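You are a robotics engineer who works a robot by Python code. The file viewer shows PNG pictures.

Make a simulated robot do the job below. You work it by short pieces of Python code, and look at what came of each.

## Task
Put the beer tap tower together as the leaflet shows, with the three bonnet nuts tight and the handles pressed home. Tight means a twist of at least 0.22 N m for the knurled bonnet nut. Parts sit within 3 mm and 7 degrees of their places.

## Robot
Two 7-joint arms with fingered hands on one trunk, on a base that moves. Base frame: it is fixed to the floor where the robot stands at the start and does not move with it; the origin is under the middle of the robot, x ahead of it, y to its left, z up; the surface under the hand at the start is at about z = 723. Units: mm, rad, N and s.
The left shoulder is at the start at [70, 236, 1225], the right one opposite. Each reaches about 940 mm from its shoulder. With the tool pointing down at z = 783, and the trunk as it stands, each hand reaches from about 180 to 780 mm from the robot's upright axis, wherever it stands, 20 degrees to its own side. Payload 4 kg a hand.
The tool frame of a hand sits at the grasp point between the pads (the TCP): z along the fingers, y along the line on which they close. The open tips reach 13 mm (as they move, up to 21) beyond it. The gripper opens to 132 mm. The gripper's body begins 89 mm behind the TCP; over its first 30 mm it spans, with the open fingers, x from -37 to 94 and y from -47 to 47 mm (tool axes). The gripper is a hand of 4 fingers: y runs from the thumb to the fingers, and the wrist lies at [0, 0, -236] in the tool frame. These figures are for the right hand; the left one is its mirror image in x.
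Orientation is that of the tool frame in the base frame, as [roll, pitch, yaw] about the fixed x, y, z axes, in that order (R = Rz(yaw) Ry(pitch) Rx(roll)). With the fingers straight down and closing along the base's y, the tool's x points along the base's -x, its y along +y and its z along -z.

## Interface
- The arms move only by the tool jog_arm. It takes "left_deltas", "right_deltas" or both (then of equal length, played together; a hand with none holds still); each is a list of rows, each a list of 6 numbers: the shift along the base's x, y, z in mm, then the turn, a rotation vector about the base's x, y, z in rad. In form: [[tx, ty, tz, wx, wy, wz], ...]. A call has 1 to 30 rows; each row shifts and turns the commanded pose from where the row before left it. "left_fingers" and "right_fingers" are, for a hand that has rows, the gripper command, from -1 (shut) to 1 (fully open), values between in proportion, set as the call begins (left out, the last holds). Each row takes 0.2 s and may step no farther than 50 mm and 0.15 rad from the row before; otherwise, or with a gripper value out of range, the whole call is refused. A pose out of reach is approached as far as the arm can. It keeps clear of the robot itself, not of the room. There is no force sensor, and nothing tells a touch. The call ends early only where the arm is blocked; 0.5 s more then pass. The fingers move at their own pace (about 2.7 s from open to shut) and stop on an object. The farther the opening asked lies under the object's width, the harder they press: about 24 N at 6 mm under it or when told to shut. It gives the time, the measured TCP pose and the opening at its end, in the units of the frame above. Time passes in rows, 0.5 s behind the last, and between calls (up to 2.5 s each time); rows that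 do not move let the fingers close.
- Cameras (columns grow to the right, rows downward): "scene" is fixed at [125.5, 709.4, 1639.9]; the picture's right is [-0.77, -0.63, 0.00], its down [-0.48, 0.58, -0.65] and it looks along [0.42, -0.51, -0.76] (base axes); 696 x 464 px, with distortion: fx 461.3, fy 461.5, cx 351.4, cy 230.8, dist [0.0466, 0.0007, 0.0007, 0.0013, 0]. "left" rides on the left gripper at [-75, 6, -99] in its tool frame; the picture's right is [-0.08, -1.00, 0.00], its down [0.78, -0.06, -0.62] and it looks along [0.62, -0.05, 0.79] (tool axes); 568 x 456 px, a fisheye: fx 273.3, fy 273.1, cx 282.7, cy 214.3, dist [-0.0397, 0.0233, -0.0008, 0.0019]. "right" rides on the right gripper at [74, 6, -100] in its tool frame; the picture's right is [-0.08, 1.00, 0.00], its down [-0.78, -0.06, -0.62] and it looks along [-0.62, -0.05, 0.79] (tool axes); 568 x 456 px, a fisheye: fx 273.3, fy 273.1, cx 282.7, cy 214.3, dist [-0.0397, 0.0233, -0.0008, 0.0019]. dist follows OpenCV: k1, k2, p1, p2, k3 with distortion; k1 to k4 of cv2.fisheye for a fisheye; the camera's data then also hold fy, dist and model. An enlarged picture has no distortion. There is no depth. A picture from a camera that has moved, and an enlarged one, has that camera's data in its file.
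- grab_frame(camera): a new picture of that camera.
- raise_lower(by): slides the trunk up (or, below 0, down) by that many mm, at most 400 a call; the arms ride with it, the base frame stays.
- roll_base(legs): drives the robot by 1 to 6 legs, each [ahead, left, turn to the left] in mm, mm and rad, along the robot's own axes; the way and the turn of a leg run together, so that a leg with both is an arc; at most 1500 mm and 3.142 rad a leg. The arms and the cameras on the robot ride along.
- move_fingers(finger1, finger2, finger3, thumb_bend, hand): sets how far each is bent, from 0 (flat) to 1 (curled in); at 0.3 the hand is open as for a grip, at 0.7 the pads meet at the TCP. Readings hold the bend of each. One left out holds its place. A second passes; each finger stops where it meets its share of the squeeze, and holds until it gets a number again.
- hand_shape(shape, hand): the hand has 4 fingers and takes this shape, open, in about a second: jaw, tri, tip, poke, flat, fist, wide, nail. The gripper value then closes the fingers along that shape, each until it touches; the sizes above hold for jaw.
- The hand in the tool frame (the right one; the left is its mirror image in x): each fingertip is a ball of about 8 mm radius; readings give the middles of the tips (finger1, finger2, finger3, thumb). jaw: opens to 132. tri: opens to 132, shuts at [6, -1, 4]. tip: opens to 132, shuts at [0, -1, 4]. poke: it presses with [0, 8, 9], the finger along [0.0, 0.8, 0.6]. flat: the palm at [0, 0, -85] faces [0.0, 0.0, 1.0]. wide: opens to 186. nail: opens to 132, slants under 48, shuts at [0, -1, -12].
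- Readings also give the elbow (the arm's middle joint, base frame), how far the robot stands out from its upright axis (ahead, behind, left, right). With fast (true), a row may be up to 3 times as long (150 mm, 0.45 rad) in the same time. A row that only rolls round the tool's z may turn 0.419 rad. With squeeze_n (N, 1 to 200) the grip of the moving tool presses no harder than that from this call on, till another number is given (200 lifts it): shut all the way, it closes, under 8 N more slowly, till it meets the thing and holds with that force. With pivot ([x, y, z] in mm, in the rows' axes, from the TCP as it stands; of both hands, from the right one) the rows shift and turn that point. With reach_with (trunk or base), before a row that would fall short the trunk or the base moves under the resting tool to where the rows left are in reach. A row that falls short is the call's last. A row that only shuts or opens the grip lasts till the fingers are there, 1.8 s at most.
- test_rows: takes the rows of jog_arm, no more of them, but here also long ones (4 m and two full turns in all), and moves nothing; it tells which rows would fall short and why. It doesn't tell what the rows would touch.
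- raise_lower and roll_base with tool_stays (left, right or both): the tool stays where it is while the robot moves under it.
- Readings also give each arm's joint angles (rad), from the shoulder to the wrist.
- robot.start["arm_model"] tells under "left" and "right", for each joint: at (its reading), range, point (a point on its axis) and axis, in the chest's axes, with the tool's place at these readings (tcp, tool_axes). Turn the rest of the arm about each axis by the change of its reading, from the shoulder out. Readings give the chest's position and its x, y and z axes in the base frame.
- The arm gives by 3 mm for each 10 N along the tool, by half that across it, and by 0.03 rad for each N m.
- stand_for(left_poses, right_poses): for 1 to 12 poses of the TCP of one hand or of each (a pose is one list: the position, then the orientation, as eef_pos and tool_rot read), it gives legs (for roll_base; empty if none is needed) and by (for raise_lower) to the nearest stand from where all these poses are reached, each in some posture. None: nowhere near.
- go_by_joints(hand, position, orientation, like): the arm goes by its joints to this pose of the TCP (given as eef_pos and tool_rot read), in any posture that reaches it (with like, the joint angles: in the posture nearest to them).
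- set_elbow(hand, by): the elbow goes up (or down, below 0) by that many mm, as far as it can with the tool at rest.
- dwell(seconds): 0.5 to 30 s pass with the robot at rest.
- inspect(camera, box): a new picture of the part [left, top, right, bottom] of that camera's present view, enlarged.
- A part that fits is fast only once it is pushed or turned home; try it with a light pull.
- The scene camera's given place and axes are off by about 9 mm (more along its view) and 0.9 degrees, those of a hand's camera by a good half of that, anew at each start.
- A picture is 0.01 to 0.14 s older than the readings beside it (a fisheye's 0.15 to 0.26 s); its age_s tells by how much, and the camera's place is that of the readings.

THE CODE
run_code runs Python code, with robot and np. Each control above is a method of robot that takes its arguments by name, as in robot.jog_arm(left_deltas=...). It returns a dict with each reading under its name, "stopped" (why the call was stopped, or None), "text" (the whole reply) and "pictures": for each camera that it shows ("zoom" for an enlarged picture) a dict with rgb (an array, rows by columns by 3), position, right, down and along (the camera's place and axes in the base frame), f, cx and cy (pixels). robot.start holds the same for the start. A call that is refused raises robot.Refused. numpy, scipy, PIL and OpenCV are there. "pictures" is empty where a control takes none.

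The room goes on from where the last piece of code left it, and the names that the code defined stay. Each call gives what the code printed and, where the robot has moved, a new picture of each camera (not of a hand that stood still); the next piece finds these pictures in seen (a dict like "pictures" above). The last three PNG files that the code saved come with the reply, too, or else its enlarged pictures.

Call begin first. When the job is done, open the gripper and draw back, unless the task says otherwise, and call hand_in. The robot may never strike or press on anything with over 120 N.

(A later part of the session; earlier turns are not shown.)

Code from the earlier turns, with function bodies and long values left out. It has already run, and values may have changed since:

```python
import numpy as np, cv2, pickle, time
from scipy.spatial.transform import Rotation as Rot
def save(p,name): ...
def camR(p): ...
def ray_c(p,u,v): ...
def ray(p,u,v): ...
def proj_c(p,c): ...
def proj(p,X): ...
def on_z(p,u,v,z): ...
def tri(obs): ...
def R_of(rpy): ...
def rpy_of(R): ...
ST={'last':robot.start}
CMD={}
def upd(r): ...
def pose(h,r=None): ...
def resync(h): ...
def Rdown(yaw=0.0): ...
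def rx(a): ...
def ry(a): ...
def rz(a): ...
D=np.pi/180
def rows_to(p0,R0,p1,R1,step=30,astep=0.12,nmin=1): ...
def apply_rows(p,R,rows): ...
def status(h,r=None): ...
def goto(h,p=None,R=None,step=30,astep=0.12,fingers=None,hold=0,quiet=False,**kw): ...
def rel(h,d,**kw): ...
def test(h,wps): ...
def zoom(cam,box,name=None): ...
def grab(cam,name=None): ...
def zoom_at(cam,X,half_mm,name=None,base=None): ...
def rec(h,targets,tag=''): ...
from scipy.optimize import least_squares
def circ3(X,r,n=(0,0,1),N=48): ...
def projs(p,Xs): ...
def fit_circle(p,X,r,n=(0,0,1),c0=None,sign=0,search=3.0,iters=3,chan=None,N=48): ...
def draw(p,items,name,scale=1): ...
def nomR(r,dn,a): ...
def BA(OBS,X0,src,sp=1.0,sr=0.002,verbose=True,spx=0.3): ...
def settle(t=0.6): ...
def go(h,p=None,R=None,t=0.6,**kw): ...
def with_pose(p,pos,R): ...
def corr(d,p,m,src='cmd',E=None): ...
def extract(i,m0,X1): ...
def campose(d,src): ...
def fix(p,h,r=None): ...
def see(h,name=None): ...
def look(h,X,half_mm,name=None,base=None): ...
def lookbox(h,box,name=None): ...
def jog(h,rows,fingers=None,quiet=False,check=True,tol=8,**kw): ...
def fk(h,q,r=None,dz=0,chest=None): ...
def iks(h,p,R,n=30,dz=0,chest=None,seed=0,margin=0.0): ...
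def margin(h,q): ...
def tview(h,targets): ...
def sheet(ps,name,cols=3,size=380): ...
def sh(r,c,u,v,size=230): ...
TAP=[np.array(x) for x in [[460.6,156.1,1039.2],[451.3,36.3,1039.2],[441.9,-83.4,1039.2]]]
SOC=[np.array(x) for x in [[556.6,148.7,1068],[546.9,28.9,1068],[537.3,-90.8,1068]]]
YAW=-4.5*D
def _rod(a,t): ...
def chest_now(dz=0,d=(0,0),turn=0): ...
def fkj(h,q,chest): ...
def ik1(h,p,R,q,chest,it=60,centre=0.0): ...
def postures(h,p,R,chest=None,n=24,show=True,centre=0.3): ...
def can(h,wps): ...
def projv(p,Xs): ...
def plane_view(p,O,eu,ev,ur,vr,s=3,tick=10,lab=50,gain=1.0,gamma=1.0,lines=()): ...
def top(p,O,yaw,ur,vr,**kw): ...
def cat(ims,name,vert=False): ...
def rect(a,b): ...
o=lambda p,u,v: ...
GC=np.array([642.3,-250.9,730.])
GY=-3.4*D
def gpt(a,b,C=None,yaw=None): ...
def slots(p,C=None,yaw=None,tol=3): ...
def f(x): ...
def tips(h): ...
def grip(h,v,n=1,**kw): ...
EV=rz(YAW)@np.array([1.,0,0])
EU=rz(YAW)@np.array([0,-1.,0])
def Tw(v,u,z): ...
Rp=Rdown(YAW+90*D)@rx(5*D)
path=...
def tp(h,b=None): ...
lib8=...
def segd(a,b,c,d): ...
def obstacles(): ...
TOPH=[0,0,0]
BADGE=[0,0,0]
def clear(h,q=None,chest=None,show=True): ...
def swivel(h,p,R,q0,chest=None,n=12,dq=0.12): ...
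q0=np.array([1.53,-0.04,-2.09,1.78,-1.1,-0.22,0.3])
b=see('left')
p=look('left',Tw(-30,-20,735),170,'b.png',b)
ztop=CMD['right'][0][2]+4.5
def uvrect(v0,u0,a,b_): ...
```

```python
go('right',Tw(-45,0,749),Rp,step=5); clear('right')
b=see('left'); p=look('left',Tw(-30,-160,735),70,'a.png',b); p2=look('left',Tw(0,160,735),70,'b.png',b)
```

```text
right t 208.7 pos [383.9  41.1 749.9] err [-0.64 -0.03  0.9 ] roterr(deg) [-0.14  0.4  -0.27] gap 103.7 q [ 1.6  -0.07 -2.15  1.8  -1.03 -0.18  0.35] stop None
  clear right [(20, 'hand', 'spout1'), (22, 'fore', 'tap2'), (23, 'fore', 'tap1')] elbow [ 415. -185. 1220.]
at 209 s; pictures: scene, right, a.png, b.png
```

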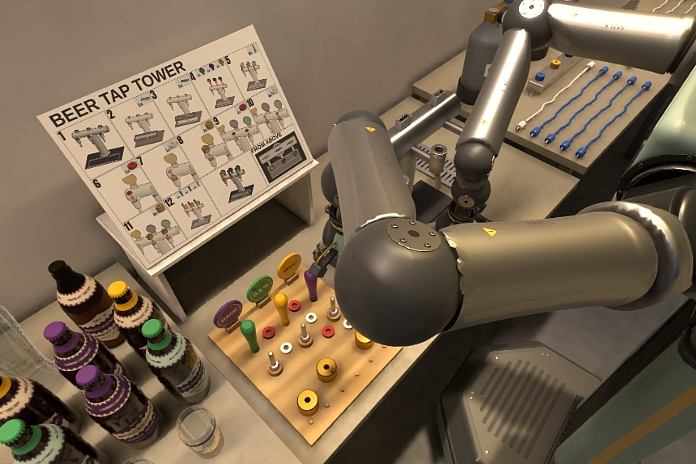

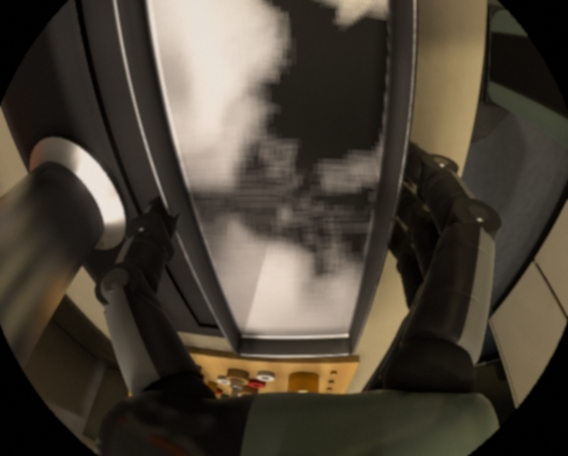

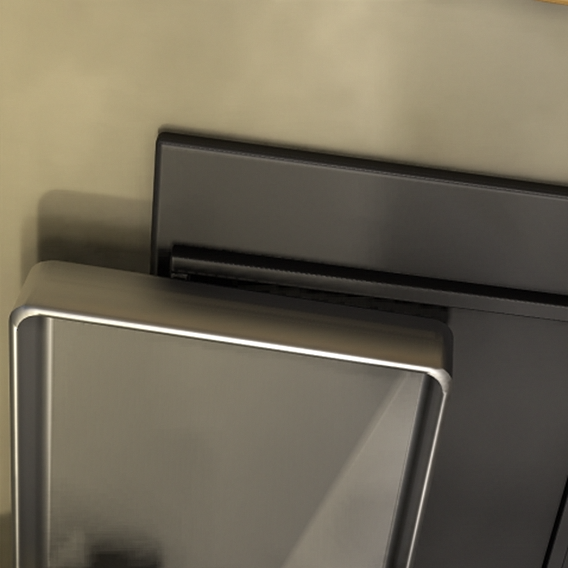

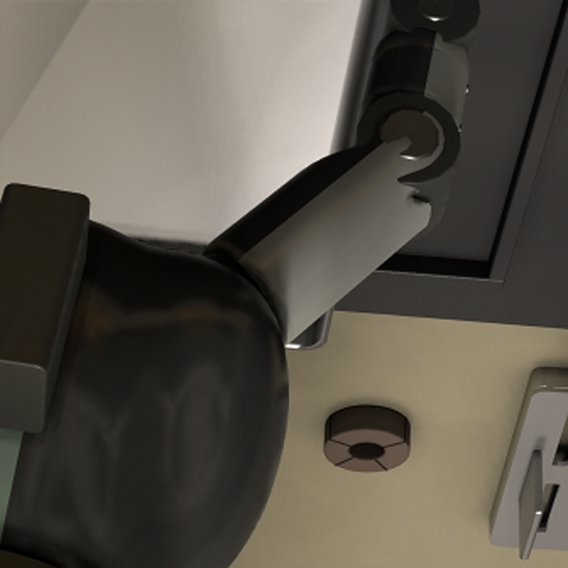

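```python
p=look('left',Tw(-25,-160,735),45,None,b)
cat([top(p,Tw(0,0,731),YAW,(-180,-135),(-75,25),s=8,tick=1,lab=10,gamma=.45),top(p,Tw(0,0,755),YAW,(-180,-135),(-75,25),s=8,tick=1,lab=10,gamma=.45)],'a.png')
```

```text
at 209 s; pictures: a.png
```

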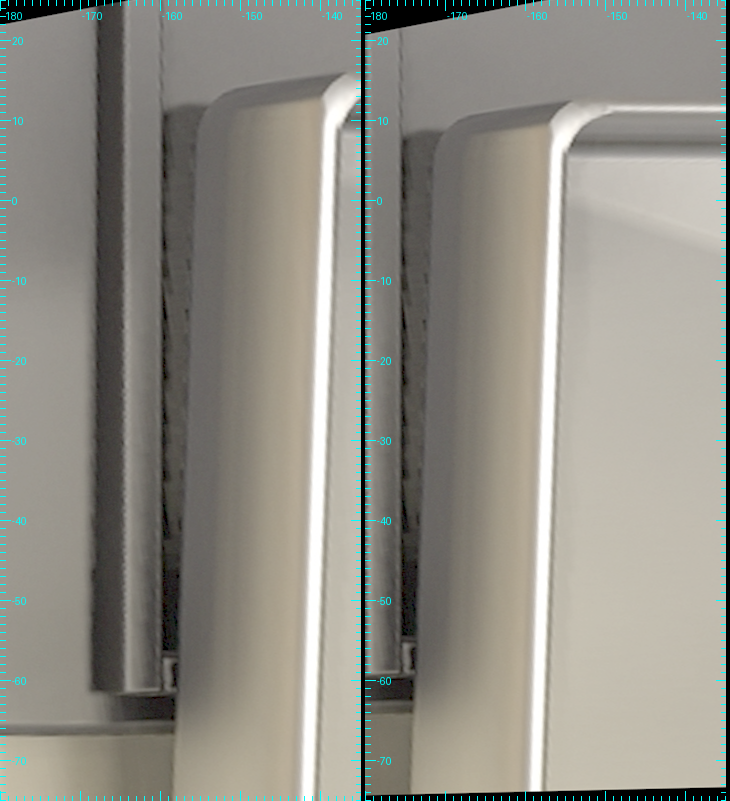

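```python
Rp2=Rdown(YAW+90*D)@rx(2*D)
go('right',Tw(-42,1.2,746),Rp2,step=2,astep=0.02); clear('right')
b=see('left'); p=look('left',Tw(-25,-160,735),45,None,b)
i1=top(p,Tw(0,0,731),YAW,(-180,-135),(-75,25),s=8,tick=1,lab=10,gamma=.45)
go('right',Tw(-42,1.2,744.5),Rp2,step=2,astep=0.02)
grip('right',0.85,3); settle(); tips('right')
b=see('left'); p=look('left',Tw(-25,-160,735),45,None,b)
cat([i1,top(p,Tw(0,0,731),YAW,(-180,-135),(-75,25),s=8,tick=1,lab=10,gamma=.45)],'a.png')
p=look('left',Tw(-30,-20,735),170,'b.png',b)
```

```text
right t 210.3 pos [387.   40.8 749.3] err [-0.44  1.1   3.3 ] roterr(deg) [-0.09  0.37 -0.15] gap 103.2 q [ 1.59 -0.04 -2.14  1.77 -1.01 -0.12  0.29] stop None
  clear right [(7, 'hand', 'spout1'), (9, 'fore', 'tap1'), (12, 'hand', 'tap1')] elbow [ 416. -193. 1217.]
right t 211.3 pos [387.3  40.8 749. ] err [-0.14  1.1   4.5 ] roterr(deg) [-0.07  0.54 -0.1 ] gap 103.2 q [ 1.59 -0.04 -2.14  1.77 -1.01 -0.11  0.29] stop None
jaw gap 121.3 bend [0.33, 0.33, 0.33, 0.34] [[22.8, 68.9, 4.6], [-0.3, 69.3, 5.7], [-22.6, 68.6, 4.3], [0.2, -70.4, 2.8]]
at 214 s; pictures: scene, right, a.png, b.png
```

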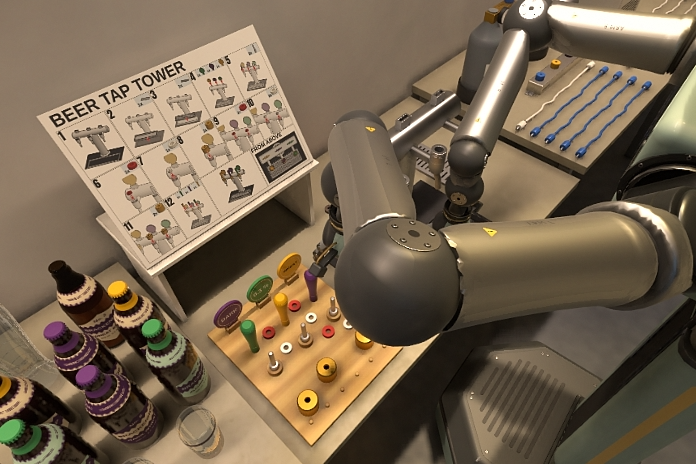

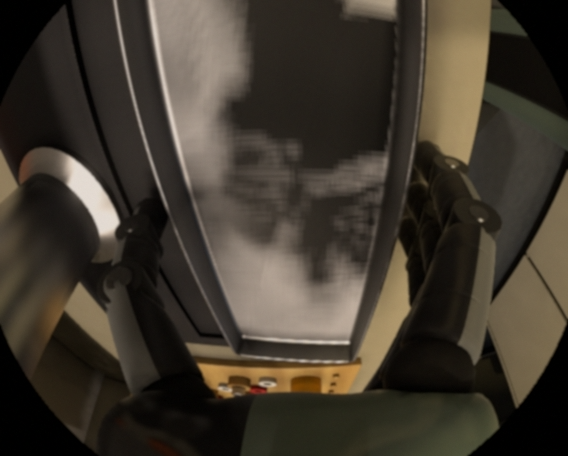

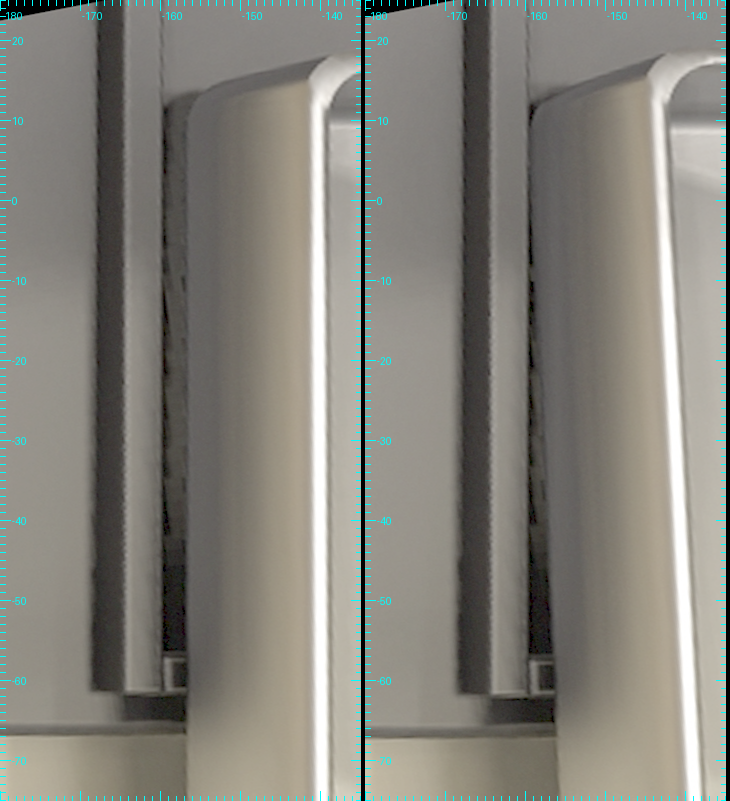

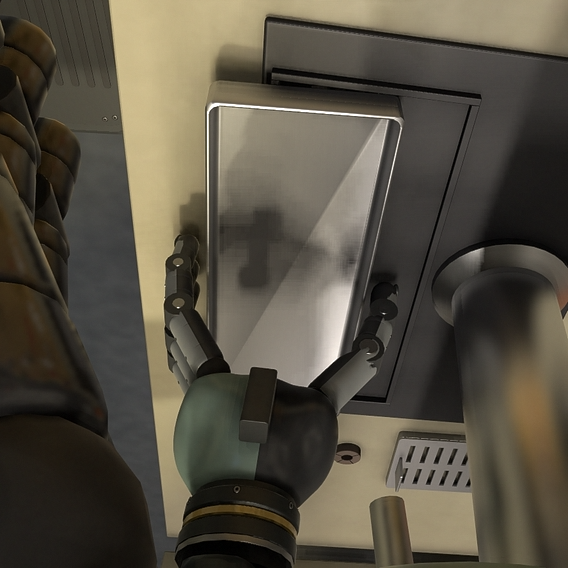

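```python
goto('right',Tw(-42,1,770),Rdown(YAW+90*D)@rx(4*D),step=8); clear('right')
Rpush=Rdown(YAW+90*D)@rx(18*D)
goto('right',Tw(-55,1,800),Rpush,step=10,astep=0.06); clear('right')
grip('right',-0.1,2); tips('right')
ft=np.array(ST['last']['right_fingertips'])[:3].mean(0); ft[0]=0
def ballpose(v,z): return Tw(v,1,z)-Rpush@ft
print(ballpose(-115,742),ballpose(-61.5,741.5),can('right',[(ballpose(-115,780),Rpush),(ballpose(-115,742),Rpush),(ballpose(-61.5,741.5),Rpush)]))
goto('right',ballpose(-115,780),Rpush,step=10); go('right',ballpose(-115,742),Rpush,step=10); clear('right')
b=see('left');p=look('left',Tw(-30,-20,735),170,'b.png',b)
```

```text
right t 215.0 pos [388.8  40.9 770.5] err [1.35 1.   0.5 ] roterr(deg) [ 0.06  0.07 -0.1 ] gap 121.3 q [ 1.63 -0.05 -2.12  1.82 -1.04 -0.14  0.34] stop None
  clear right [(10, 'hand', 'spout1'), (16, 'fore', 'tap1'), (18, 'hand', 'tap1')] elbow [ 417. -192. 1235.]
right t 217.0 pos [375.4  41.  800.8] err [0.91 0.08 0.8 ] roterr(deg) [ 0.06  0.08 -0.1 ] gap 121.7 q [ 1.71 -0.17 -2.1   2.01 -1.2  -0.36  0.67] stop None
  clear right [(54, 'hand', 'spout1'), (72, 'hand', 'tap1'), (78, 'fore', 'tap1')] elbow [ 407. -149. 1256.]
jaw gap 60.0 bend [0.52, 0.52, 0.52, 0.52] [[23.7, 37.0, 5.4], [-0.2, 37.8, 6.7], [-22.5, 37.0, 5.0], [0.5, -39.2, 4.3]]
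[348.25  42.98 758.94] [401.59  38.79 758.44] True
right t 220.2 pos [348.   43.8 796.9] err [-0.25  0.82 -0.04] roterr(deg) [ 0.06  0.03 -0.15] gap 59.7 q [ 1.69 -0.22 -2.1   2.04 -1.24 -0.38  0.76] stop None
right t 222.0 pos [349.3  43.5 759. ] err [1.05 0.52 0.06] roterr(deg) [ 0.07  0.14 -0.1 ] gap 59.7 q [ 1.6  -0.24 -2.18  1.97 -1.19 -0.45  0.71] stop None
  clear right [(71, 'fore', 'tap2'), (84, 'fore', 'tap1'), (91, 'hand', 'spout1')] elbow [ 402. -128. 1219.]
at 222 s; pictures: scene, right, b.png
```

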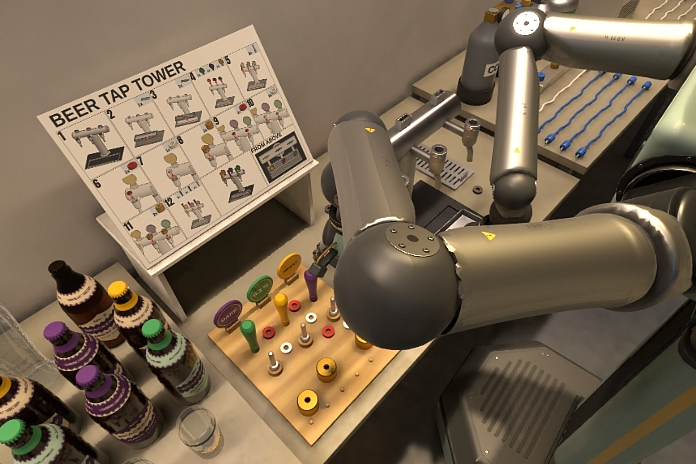

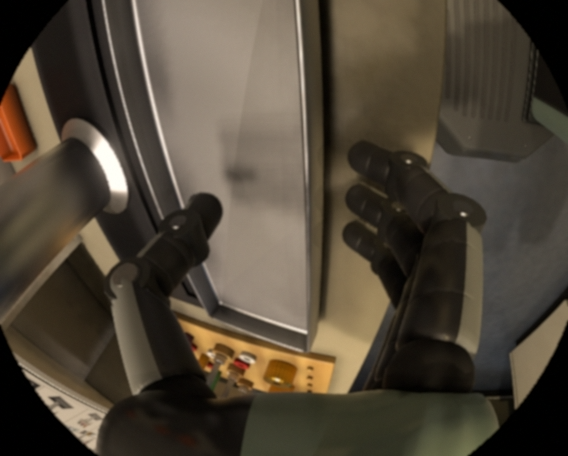

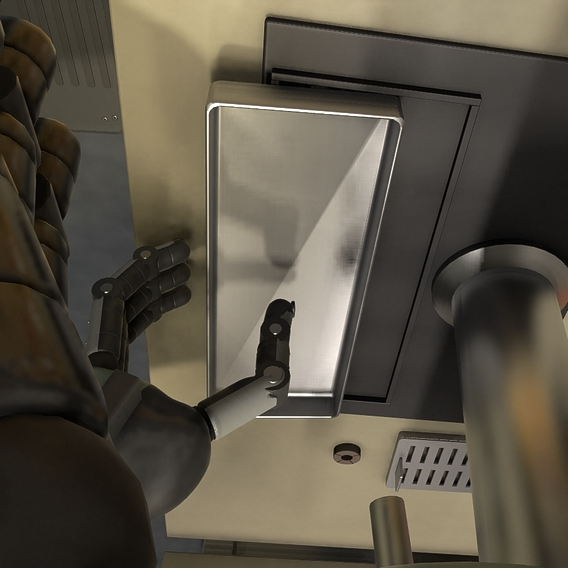

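```python
go('right',ballpose(-100,744),Rpush,step=4)
go('right',ballpose(-72,742),Rpush,step=4); clear('right')
b=see('left');p=look('left',Tw(-10,-20,735),170,'b.png',b)
cat([top(p,Tw(0,0,749),YAW,(-190,190),(-100,70),s=2.5,gamma=.6,lines=[uvrect(-10,0,160,54)])],'a.png',True)
```

```text
right t 223.9 pos [362.1  42.1 760.8] err [-1.11  0.29 -0.14] roterr(deg) [-0.05  0.15 -0.1 ] gap 60.1 q [ 1.57 -0.18 -2.14  1.95 -1.22 -0.46  0.65] stop None
right t 226.4 pos [390.5  39.6 759.4] err [-0.62 -0.01  0.46] roterr(deg) [ 0.12  0.08 -0.1 ] gap 60.1 q [ 1.58 -0.14 -2.15  1.89 -1.18 -0.44  0.54] stop None
  clear right [(45, 'fore', 'tap2'), (52, 'hand', 'spout1'), (59, 'fore', 'tap1')] elbow [ 410. -162. 1213.]
at 226 s; pictures: scene, right, b.png, a.png
```

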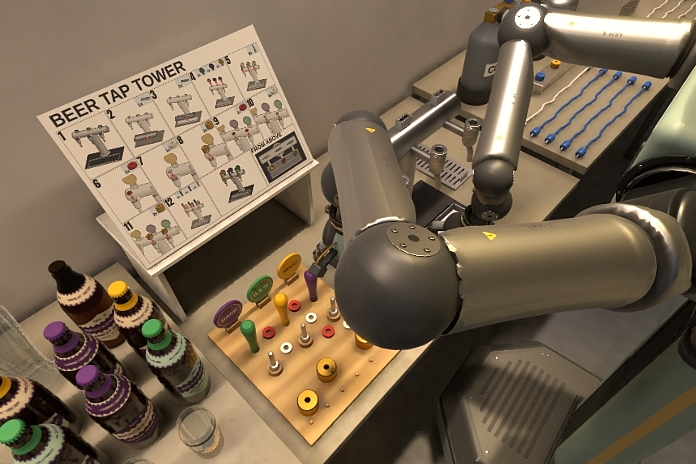

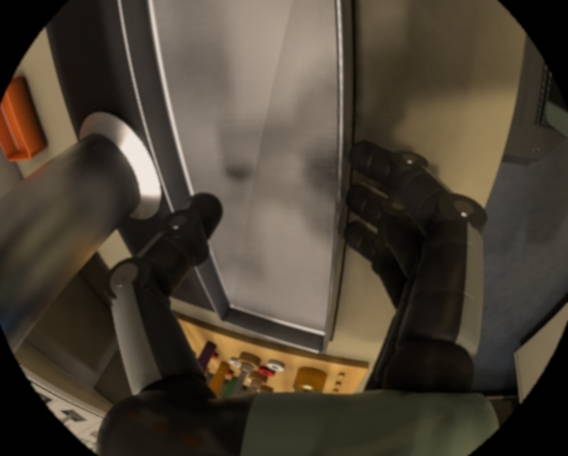

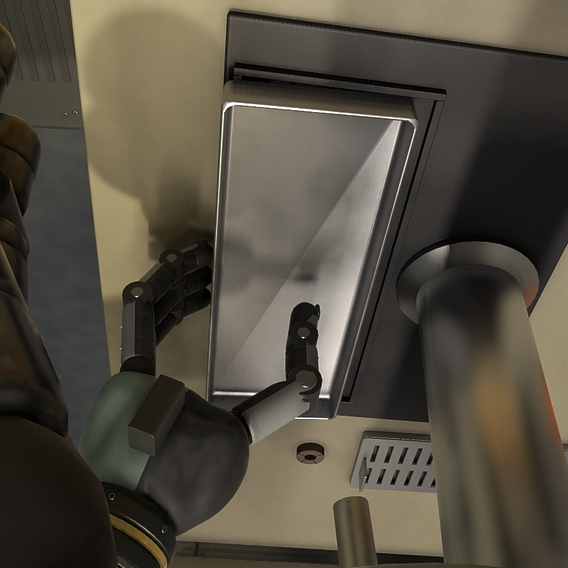

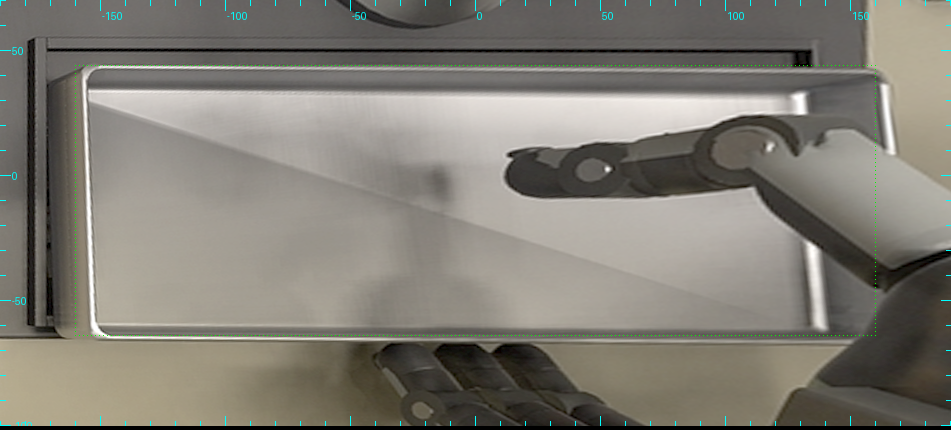

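```python
go('right',ballpose(-61,742),Rpush,step=2.5)
go('right',ballpose(-80,750),Rpush,step=8)
b=see('left');p=look('left',Tw(-10,-20,735),170,'b.png',b)
cat([top(p,Tw(0,0,749),YAW,(-190,190),(-100,70),s=2.5,gamma=.6,lines=[uvrect(0,0,160,54)])],'a.png',True)
p=look('left',Tw(0,-160,735),70,'c.png',b)
```

```text
right t 228.4 pos [401.9  38.9 758. ] err [-0.19  0.15 -0.94] roterr(deg) [ 0.01  0.09 -0.1 ] gap 60.4 q [ 1.59 -0.12 -2.15  1.87 -1.16 -0.43  0.5 ] stop None
right t 230.0 pos [383.   39.7 766.6] err [-0.15 -0.54 -0.34] roterr(deg) [ 0.01  0.09 -0.15] gap 59.9 q [ 1.59 -0.14 -2.13  1.93 -1.2  -0.44  0.58] stop None
at 230 s; pictures: scene, right, b.png, a.png, c.png
```

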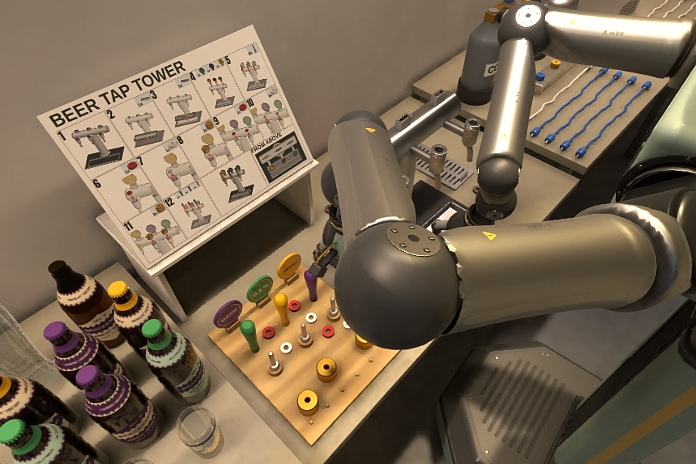

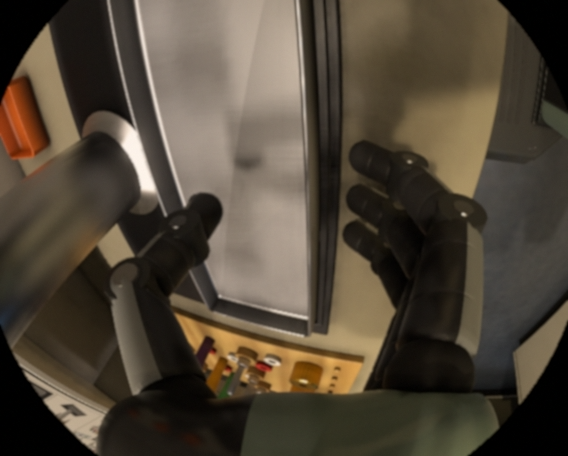

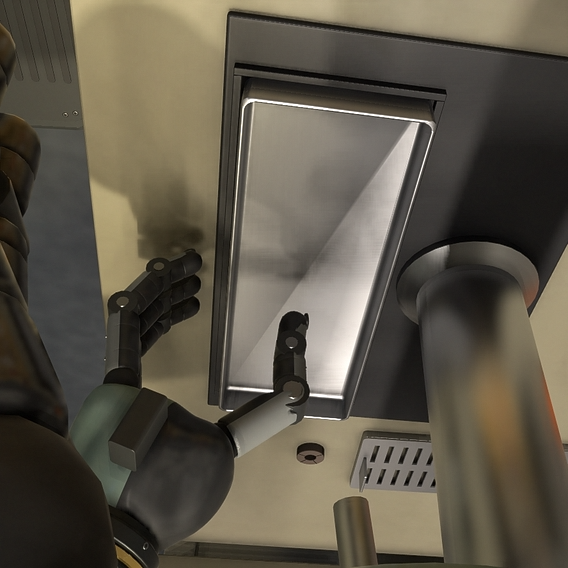

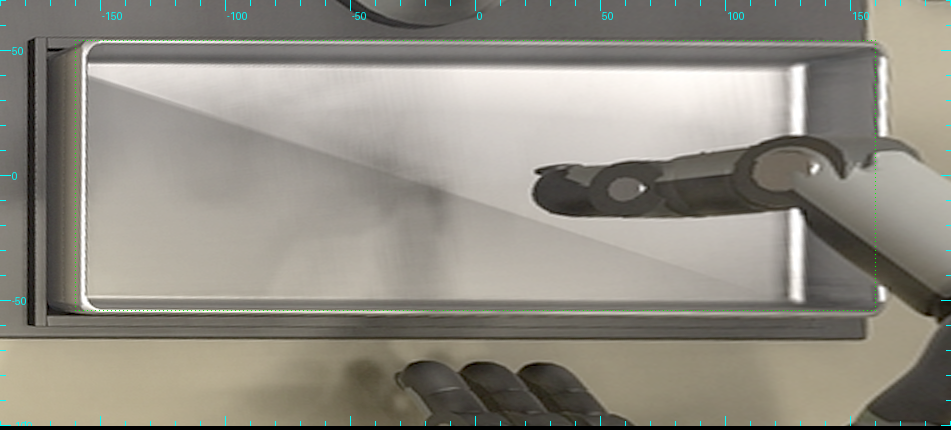

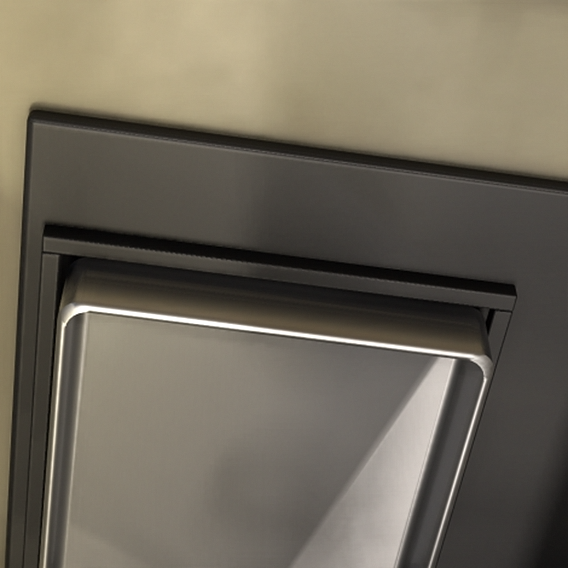

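```python
tl=18*D
RL=rz(YAW)@ry(-tl)@Rdown(0); RR=rz(YAW)@ry(-tl)@Rdown(np.pi)
print(RL[:,2],RR[:,2])
for nm,(v,u) in dict(pick=(-70,352),mid=(-70,0),final=(0,0)).items():
    print(nm)
    for h,R,s_ in (('left',RL,-1),('right',RR,1)):
        out=postures(h,Tw(v,u+s_*148,755),R,n=16)
        for q,P in out[:2]: clear(h,q)
print(ST['last']['left_joint angles'],ST['last']['right_joint angles'])
```

```text
[ 0.31 -0.02 -0.95] [ 0.31 -0.02 -0.95]
pick
left [ 343.61 -160.28  755.  ] 
   q [ 0.42 -0.05 -1.44  1.73  0.48 -1.79  2.47] margin 0.22 elbow [213. 187. 911.] wrist [ 271. -155.  980.]
   q [ 0.16 -0.21 -0.92  1.66 -1.04 -1.85 -2.86] margin 0.14 elbow [141. 136. 899.] wrist [ 271. -155.  980.]
  clear left [(84, 'cam', 'spout2'), (105, 'hand', 'spout2'), (113, 'cam', 'tap2')] elbow [213. 187. 911.]
  clear left [(84, 'cam', 'spout2'), (105, 'hand', 'spout2'), (113, 'cam', 'tap2')] elbow [141. 136. 899.]
right [ 320.39 -455.37  755.  ] 
   q [ 1.64  0.17  2.3   2.18  1.08 -0.59 -2.21] margin 0.26 elbow [ 409. -317. 1230.] wrist [ 248. -450.  980.]
   q [-0.3   1.83 -0.7   2.22 -0.26 -0.44 -2.75] margin 0.25 elbow [ 114. -577. 1286.] wrist [ 248. -450.  980.]
   q [-0.18 -0.13  0.63  2.19  0.91 -1.79  0.13] margin 0.22 elbow [  33. -212.  880.] wrist [ 248. -450.  980.]
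   q [-1.07  1.16  0.56  2.19 -0.88 -0.54 -3.  ] margin 0.00 elbow [ -25. -562. 1144.] wrist [ 248. -450.  980.]
   q [ 0.66 -0.4   1.83  2.17 -1.14 -1.82  0.95] margin 0.00 elbow [ 267. -129.  959.] wrist [ 248. -450.  980.]
  clear right [(222, 'upper', 'bar'), (232, 'upper', 'tap2'), (235, 'fore', 'bar')] elbow [ 409. -317. 1230.]
  clear right [(349, 'cam', 'bar'), (350, 'hand', 'spout2'), (351, 'hand', 'tap2')] elbow [ 114. -577. 1286.]
mid
left [371.23 190.64 755.  ] 
   q [ 1.31  0.84 -1.98  2.3  -1.09 -0.82 -1.9 ] margin 0.22 elbow [ 311.  474. 1149.] wrist [298. 196. 980.]
   q [-0.28  0.4  -0.53  2.31  0.78 -1.6   1.36] margin 0.20 elbow [  6. 357. 905.] wrist [298. 196. 980.]
   q [-0.39  0.24 -0.31  2.32  0.32 -1.58  1.57] margin 0.19 elbow [-31. 308. 900.] wrist [298. 196. 980.]
   q [-0.43  0.06 -0.1   2.32 -0.19 -1.58  1.79] margin 0.19 elbow [-47. 251. 897.] wrist [298. 196. 980.]
  clear left [(51, 'cam', 'spout0'), (83, 'hand', 'spout0'), (90, 'cam', 'tap0')] elbow [ 311.  474. 1149.]
  clear left [(51, 'cam', 'spout0'), (83, 'hand', 'spout0'), (90, 'cam', 'tap0')] elbow [  6. 357. 905.]
right [ 348.   -104.45  755.  ] 
   q [ 1.53  0.23 -2.24  2.25 -1.2  -0.72 -1.06] margin 0.26 elbow [ 413. -292. 1192.] wrist [275. -99. 980.]
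   q [ 0.22  0.62 -1.25  2.28  0.71 -1.71  2.25] margin 0.24 elbow [ 146. -415.  936.] wrist [275. -99. 980.]
   q [-0.01  0.55 -0.93  2.29  0.25 -1.69  2.43] margin 0.22 elbow [  85. -395.  916.] wrist [275. -99. 980.]
   q [-0.15  0.44 -0.7   2.29 -0.12 -1.69  2.58] margin 0.22 elbow [  47. -365.  902.] wrist [275. -99. 980.]
  clear right [(51, 'cam', 'spout2'), (83, 'fore', 'tap2'), (84, 'hand', 'spout2')] elbow [ 413. -292. 1192.]
  clear right [(51, 'cam', 'spout2'), (84, 'hand', 'spout2'), (91, 'cam', 'tap2')] elbow [ 146. -415.  936.]
final
left [441.01 185.14 755.  ] 
   q [ 1.35  0.8  -1.92  2.11 -1.05 -0.68 -2.03] margin 0.40 elbow [ 324.  463. 1158.] wrist [368. 191. 980.]
   q [-0.18  0.15 -0.28  2.15  0.33 -1.63  1.49] margin 0.36 elbow [ 37. 279. 881.] wrist [368. 191. 980.]
   q [-0.21  0.02 -0.09  2.16 -0.18 -1.63  1.76] margin 0.36 elbow [ 26. 237. 880.] wrist [368. 191. 980.]
   q [-0.11  0.26 -0.45  2.14  0.74 -1.65  1.27] margin 0.36 elbow [ 60. 310. 886.] wrist [368. 191. 980.]
  clear left [(19, 'hand', 'spout0'), (37, 'hand', 'tap0'), (37, 'fore', 'tap0')] elbow [ 324.  463. 1158.]
  clear left [(19, 'hand', 'spout0'), (37, 'hand', 'tap0'), (37, 'fore', 'tap0')] elbow [ 37. 279. 881.]
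right [ 417.79 -109.94  755.  ] 
   q [ 1.53  0.38 -2.15  2.1  -1.11 -0.63 -1.39] margin 0.35 elbow [ 402. -340. 1195.] wrist [ 345. -104.  980.]
   q [-0.1   0.23 -0.49  2.14 -0.22 -1.69  2.4 ] margin 0.32 elbow [  62. -302.  883.] wrist [ 345. -104.  980.]
   q [-0.    0.37 -0.72  2.14  0.29 -1.69  2.14] margin 0.32 elbow [  92. -342.  894.] wrist [ 345. -104.  980.]
  clear right [(20, 'hand', 'spout2'), (37, 'fore', 'tap2'), (37, 'hand', 'tap2')] elbow [ 402. -340. 1195.]
  clear right [(20, 'hand', 'spout2'), (37, 'hand', 'tap2'), (37, 'fore', 'tap2')] elbow [  62. -302.  883.]
[2.286, 1.051, -2.346, 2.126, -1.285, 0.216, -0.599] [1.59, -0.143, -2.128, 1.925, -1.204, -0.438, 0.578]
at 230 s; pictures: none, as the robot has not moved
```

```python
goto('right',Tw(-70,1,800),Rpush,step=15)
go('right',Tw(-60,170,810),Rpush,step=25); clear('right')
b=see('right'); p=look('right',Tw(0,150,735),80,'a.png',b)
goto('right',Tw(-40,330,830),Rdown(YAW+70*D)@rx(8*D),step=25,fingers=0.85); clear('right')
goto('right',[520,-320,850],Rdown(20*D),step=25); clear('right')
go('right',[643,-253,800],Rdown(GY),step=25); clear('right')
b=see('right'); p=look('right',GC,130,base=b)
GC2=np.array([643.4,-253.3,728.5])
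cat([top(p,GC2,GY,(-75,75),(-175,175),s=2.5,lines=[rect(50.5,155)]),top(b,GC2,GY,(-75,75),(-175,175),s=2.5,lines=[rect(50.5,155)])],'b.png')
```

```text
right t 231.0 pos [358.1  41.4 800.5] err [-1.44 -0.7   0.5 ] roterr(deg) [ 0.11 -0.03 -0.15] gap 60.0 q [ 1.67 -0.18 -2.07  2.03 -1.26 -0.39  0.71] stop None
right t 234.2 pos [ 356.7 -129.1  808.5] err [ 0.45 -1.93 -1.5 ] roterr(deg) [ 0.11 -0.03 -0.04] gap 60.0 q [ 1.75  0.28 -2.28  2.4  -1.14 -0.62  0.55] stop None
  clear right [(67, 'hand', 'spout2'), (83, 'hand', 'tap2'), (98, 'fore', 'tap2')] elbow [ 410. -308. 1267.]
right t 236.4 pos [ 363.9 -288.6  829.4] err [ 0.27 -0.36 -0.6 ] roterr(deg) [0.18 0.11 0.08] gap 123.2 q [ 1.82  1.06 -2.21  2.4  -1.21 -0.35  0.13] stop None
  clear right [(160, 'hand', 'tap2'), (163, 'fore', 'tap2'), (165, 'hand', 'spout2')] elbow [ 261. -527. 1249.]
right t 238.3 pos [ 519.4 -321.9  849.6] err [-0.6 -1.9 -0.4] roterr(deg) [-0.18  0.24 -0.08] gap 123.4 q [ 1.79  0.89 -2.07  1.76 -1.23  0.07  0.5 ] stop None
  clear right [(123, 'hand', 'bar'), (134, 'fore', 'bar'), (173, 'cam', 'bar')] elbow [ 309. -489. 1258.]
right t 240.7 pos [ 640.7 -252.9  799.8] err [-2.3  0.1 -0.2] roterr(deg) [ 0.03 -0.   -0.19] gap 123.4 q [ 1.6   0.46 -2.03  1.12 -1.17  0.21  0.76] stop None
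  clear right [(90, 'fore', 'bar'), (90, 'hand', 'bar'), (117, 'cam', 'bar')] elbow [ 394. -368. 1213.]
at 241 s; pictures: scene, right, a.png, b.png
```

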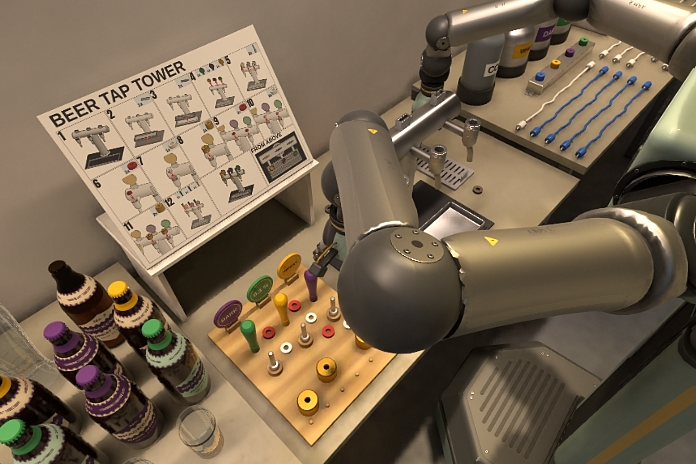

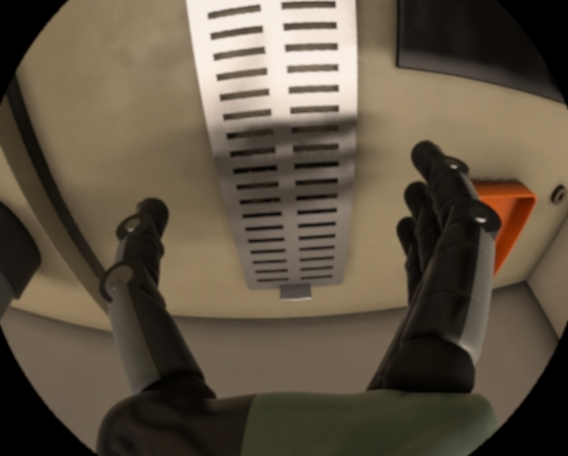

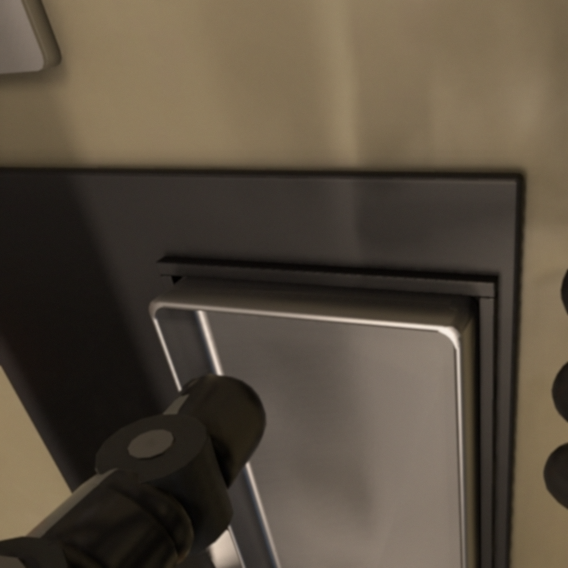

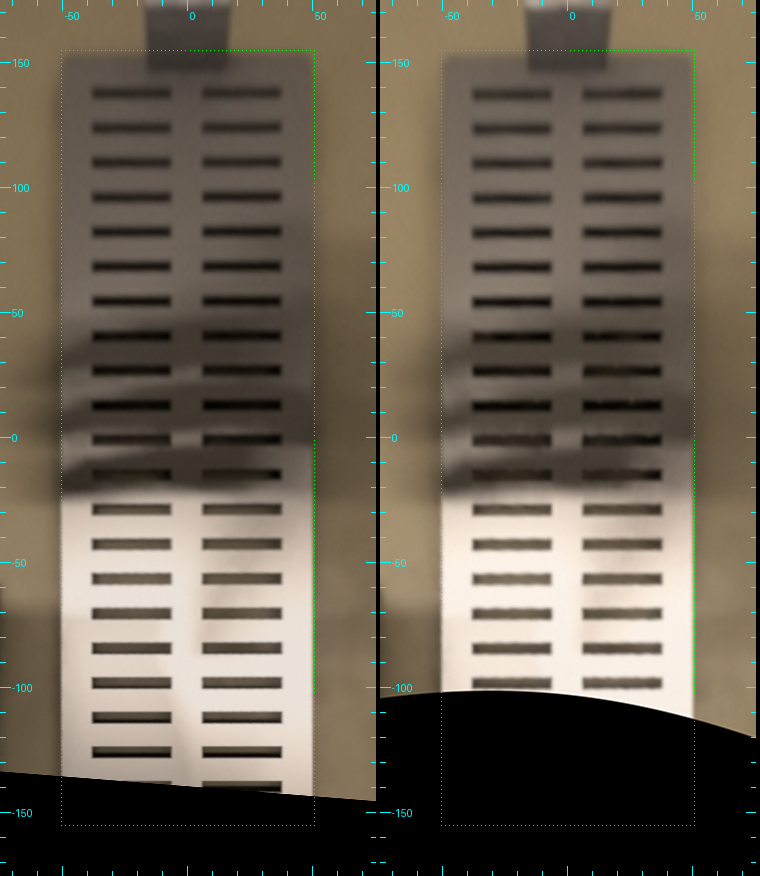

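```python
goto('right',[643.8,-252.3,745],step=15,fingers=0.75)
go('right',[643.8,-252.3,734],step=4)
grip('right',-1,3,squeeze_n=20); tips('right')
go('right',[643.8,-252.3,760],step=5); tips('right')
b=see('right')
cat([top(b,GC2+[0,0,24.5],GY,(-75,75),(-175,175),s=2.5,lines=[rect(50.5,155)])],'b.png')
```

```text
right t 242.0 pos [ 642.7 -250.8  742.9] err [-1.1  1.5 -2.1] roterr(deg) [ 0.03 -0.   -0.19] gap 113.4 q [ 1.48  0.4  -2.05  0.98 -1.08  0.2   0.71] stop None
right t 243.7 pos [ 644.1 -253.3  732.7] err [ 0.3 -1.  -1.3] roterr(deg) [ 0.03 -0.   -0.19] gap 115.4 q [ 1.46  0.39 -2.06  0.95 -1.06  0.21  0.7 ] stop None
jaw gap 98.7 bend [0.41, 0.41, 0.41, 0.39] [[23.6, 55.5, 5.7], [-0.2, 55.8, 5.4], [-23.2, 56.3, 4.9], [-0.2, -59.6, 3.7]]
right t 247.5 pos [ 644.3 -251.8  760. ] err [ 0.5  0.5 -0. ] roterr(deg) [ 0.03 -0.   -0.19] gap 77.0 q [ 1.5   0.42 -2.04  1.01 -1.11  0.2   0.72] stop None
jaw gap 77.0 bend [0.47, 0.47, 0.47, 0.48] [[22.9, 46.4, 6.7], [-0.1, 45.5, 6.7], [-22.4, 46.5, 5.6], [0.6, -46.4, 3.3]]
at 248 s; pictures: scene, right, b.png
```

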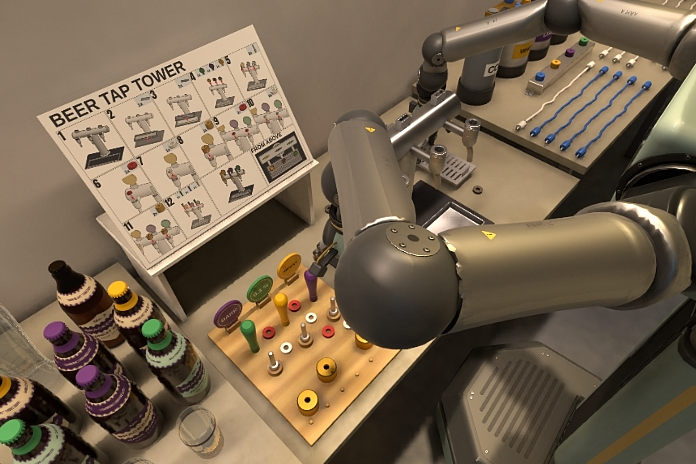

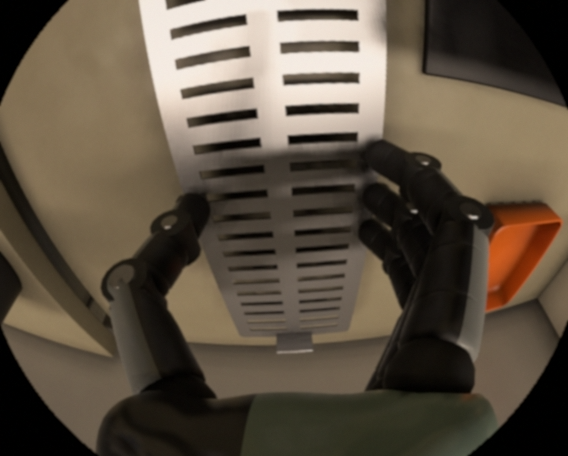

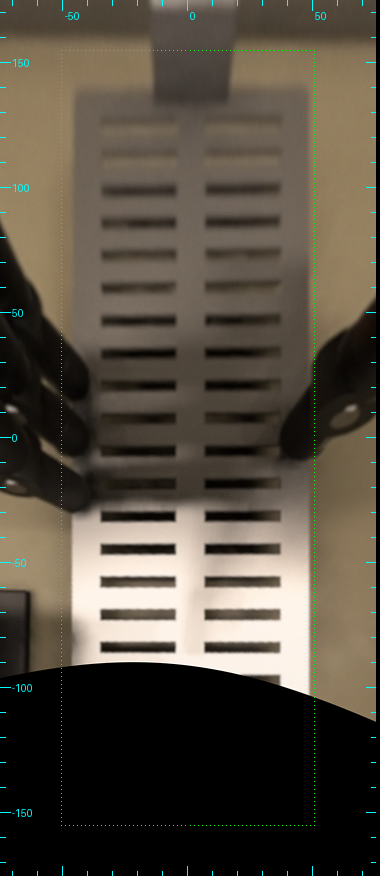

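```python
b=see('right','a.png'); tips('right')
cat([top(b,GC2*[1,1,0]+[0,0,z],GY,(-75,75),(-175,175),s=2.5,lines=[rect(50.5,155)]) for z in (727,745)],'b.png')
zoom('scene',[390,110,500,200],'c.png')
```

```text
jaw gap 77.0 bend [0.47, 0.47, 0.47, 0.48] [[22.9, 46.4, 6.7], [-0.1, 45.5, 6.7], [-22.4, 46.5, 5.6], [0.6, -46.4, 3.3]]
at 248 s; pictures: a.png, b.png, c.png
```

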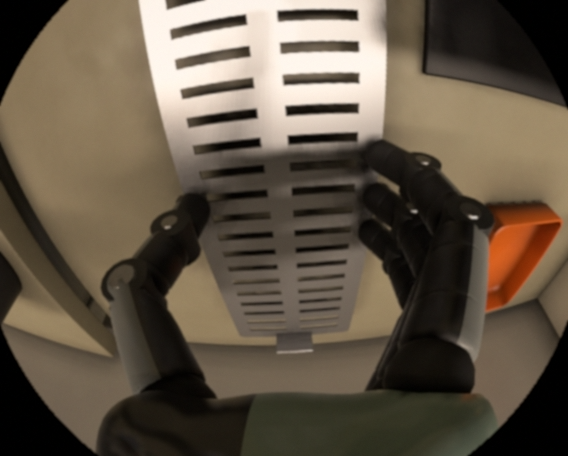

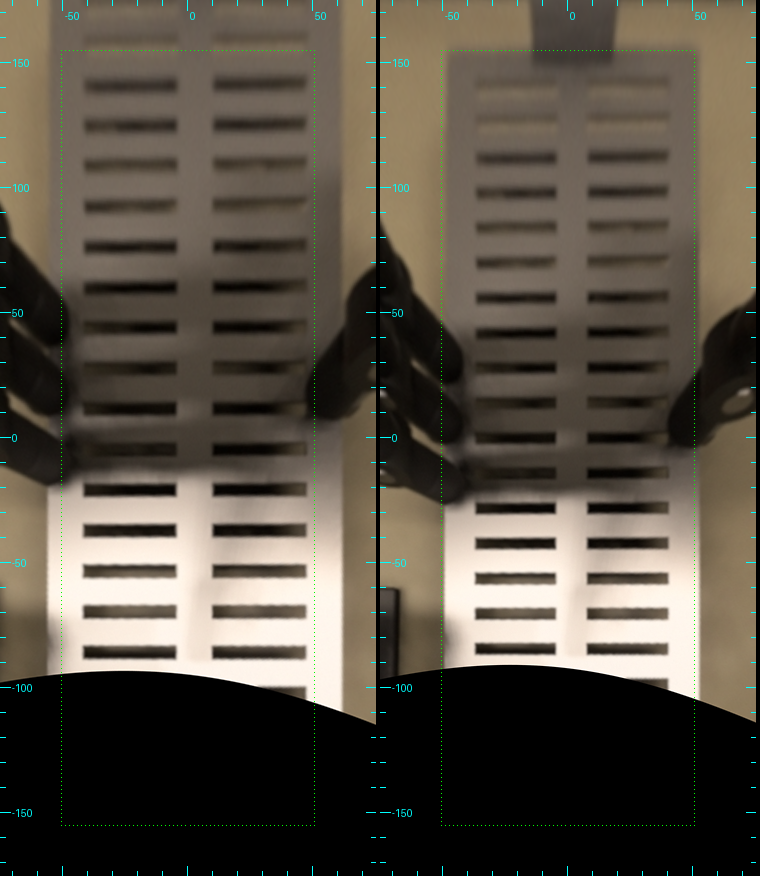

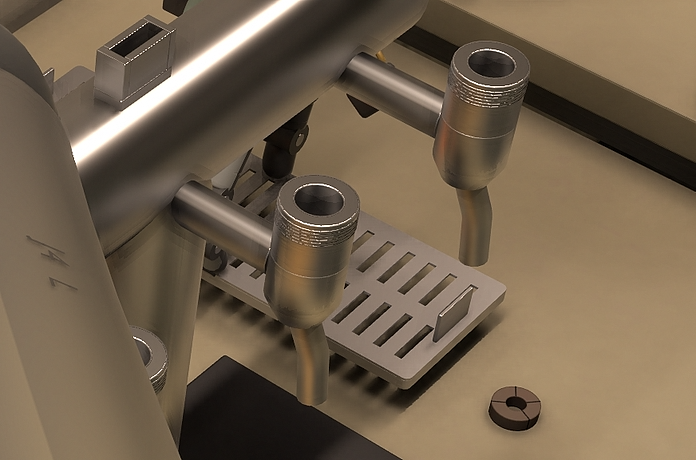

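```python
def gridpose(p,C,yaw):
    """fit plane pose of the grid from slots seen in p; C is top-face centre guess"""
    sl=slots(p,C,yaw,tol=5); ks=list(sl); rays=np.array([ray(p,*proj(p,sl[k]))[1] for k in ks]); Mx=np.array([[14.*i,22.15*j,0] for i,j in ks])
    def f(x):
        V=Mx@(Rot.from_rotvec(x[3:]).as_matrix()@rz(yaw)).T+x[:3]-p['position']; V/=np.linalg.norm(V,axis=1)[:,None]; return ((V-rays)*500).ravel()
    s=least_squares(f,np.r_[C,0,0,0],loss='soft_l1'); return s.x[:3],s.x[3:]/D,len(ks),np.std(s.fun)
def inhand():
    b=see('right'); c,w,n,e=gridpose(look('right',CMD['right'][0]+[0,0,-15],110,base=b),CMD['right'][0]+[0,-2.5,-15],GY); print('grid rel TCP',c-tp('right')[0],w,n,e,'gap',ST['last']['right_finger_gap'])
inhand(); settle(3); inhand()
for d in ([0,15,0],[0,-15,0],[-15,0,0],[15,0,0],[0,0,8],[0,0,-8]): rel('right',d,quiet=True)
settle(1); inhand(); tips('right')
```

```text
code38:21: RuntimeWarning: invalid value encountered in scalar divide
  yy,xx=np.mgrid[:w.shape[0],:w.shape[1]]; cy_,cx_=(k*yy).sum()/k.sum(),(k*xx).sum()/k.sum()
Traceback (most recent call last):
  File "code58", line 10, in <module>
    inhand(); settle(3); inhand()
    ~~~~~~^^
  File "code58", line 9, in inhand
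    b=see('right'); c,w,n,e=gridpose(look('right',CMD['right'][0]+[0,0,-15],110,base=b),CMD['right'][0]+[0,-2.5,-15],GY); print('grid rel TCP',c-tp('right')[0],w,n,e,'gap',ST['last']['right_finger_gap'])
                            ~~~~~~~~^^^^^^^^^^^^^^^^^^^^^^^^^^^^^^^^^^^^^^^^^^^^^^^^^^^^^^^^^^^^^^^^^^^^^^^^^^^^^^^^^^^^
  File "code58", line 4, in gridpose
    sl=slots(p,C,yaw,tol=5); ks=list(sl); rays=np.array([ray(p,*proj(p,sl[k]))[1] for k in ks]); Mx=np.array([[14.*i,22.15*j,0] for i,j in ks])
  File "code38", line 18, in slots
    x=int(round((-b_-ur[0])*s_)); y=int(round((vr[1]-a)*s_)); w=im[y-7*s_:y+7*s_+1,x-21*s_:x+21*s_+1]
          ~~~~~^^^^^^^^^^^^^^^^
ValueError: cannot convert float NaN to integer
at 248 s; pictures: 545_zoom.png
```

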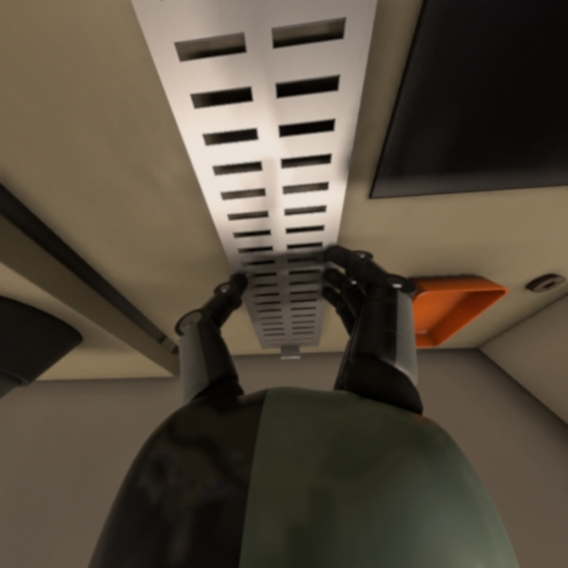

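```python
z0=lookbox('right',[170,60,410,300])
settle(3); z1=lookbox('right',[170,60,410,300]); tips('right')
for d in ([0,15,0],[0,-15,0],[-15,0,0],[15,0,0],[0,0,8],[0,0,-8]): rel('right',d,quiet=True)
settle(1); z2=lookbox('right',[170,60,410,300]); tips('right')
cat([z0,z2],'a.png')
def shift(a,b):
    g0=a['rgb'].astype(np.float32).mean(2); g=b['rgb'].astype(np.float32).mean(2); return cv2.phaseCorrelate(g0,g,cv2.createHanningWindow(g.shape[::-1],cv2.CV_32F))[0]
print(shift(z0,z1),shift(z0,z2))
```

```text
jaw gap 77.0 bend [0.47, 0.47, 0.47, 0.48] [[22.9, 46.4, 6.7], [-0.1, 45.5, 6.7], [-22.4, 46.5, 5.6], [0.6, -46.4, 3.3]]
jaw gap 77.0 bend [0.47, 0.47, 0.47, 0.48] [[22.9, 46.4, 6.7], [-0.1, 45.5, 6.7], [-22.4, 46.5, 5.6], [0.6, -46.4, 3.3]]
(0.00104350644699025, -0.0037443281222522273) (-0.06753717787131563, -0.025863431942582338)
at 256 s; pictures: scene, a.png
```

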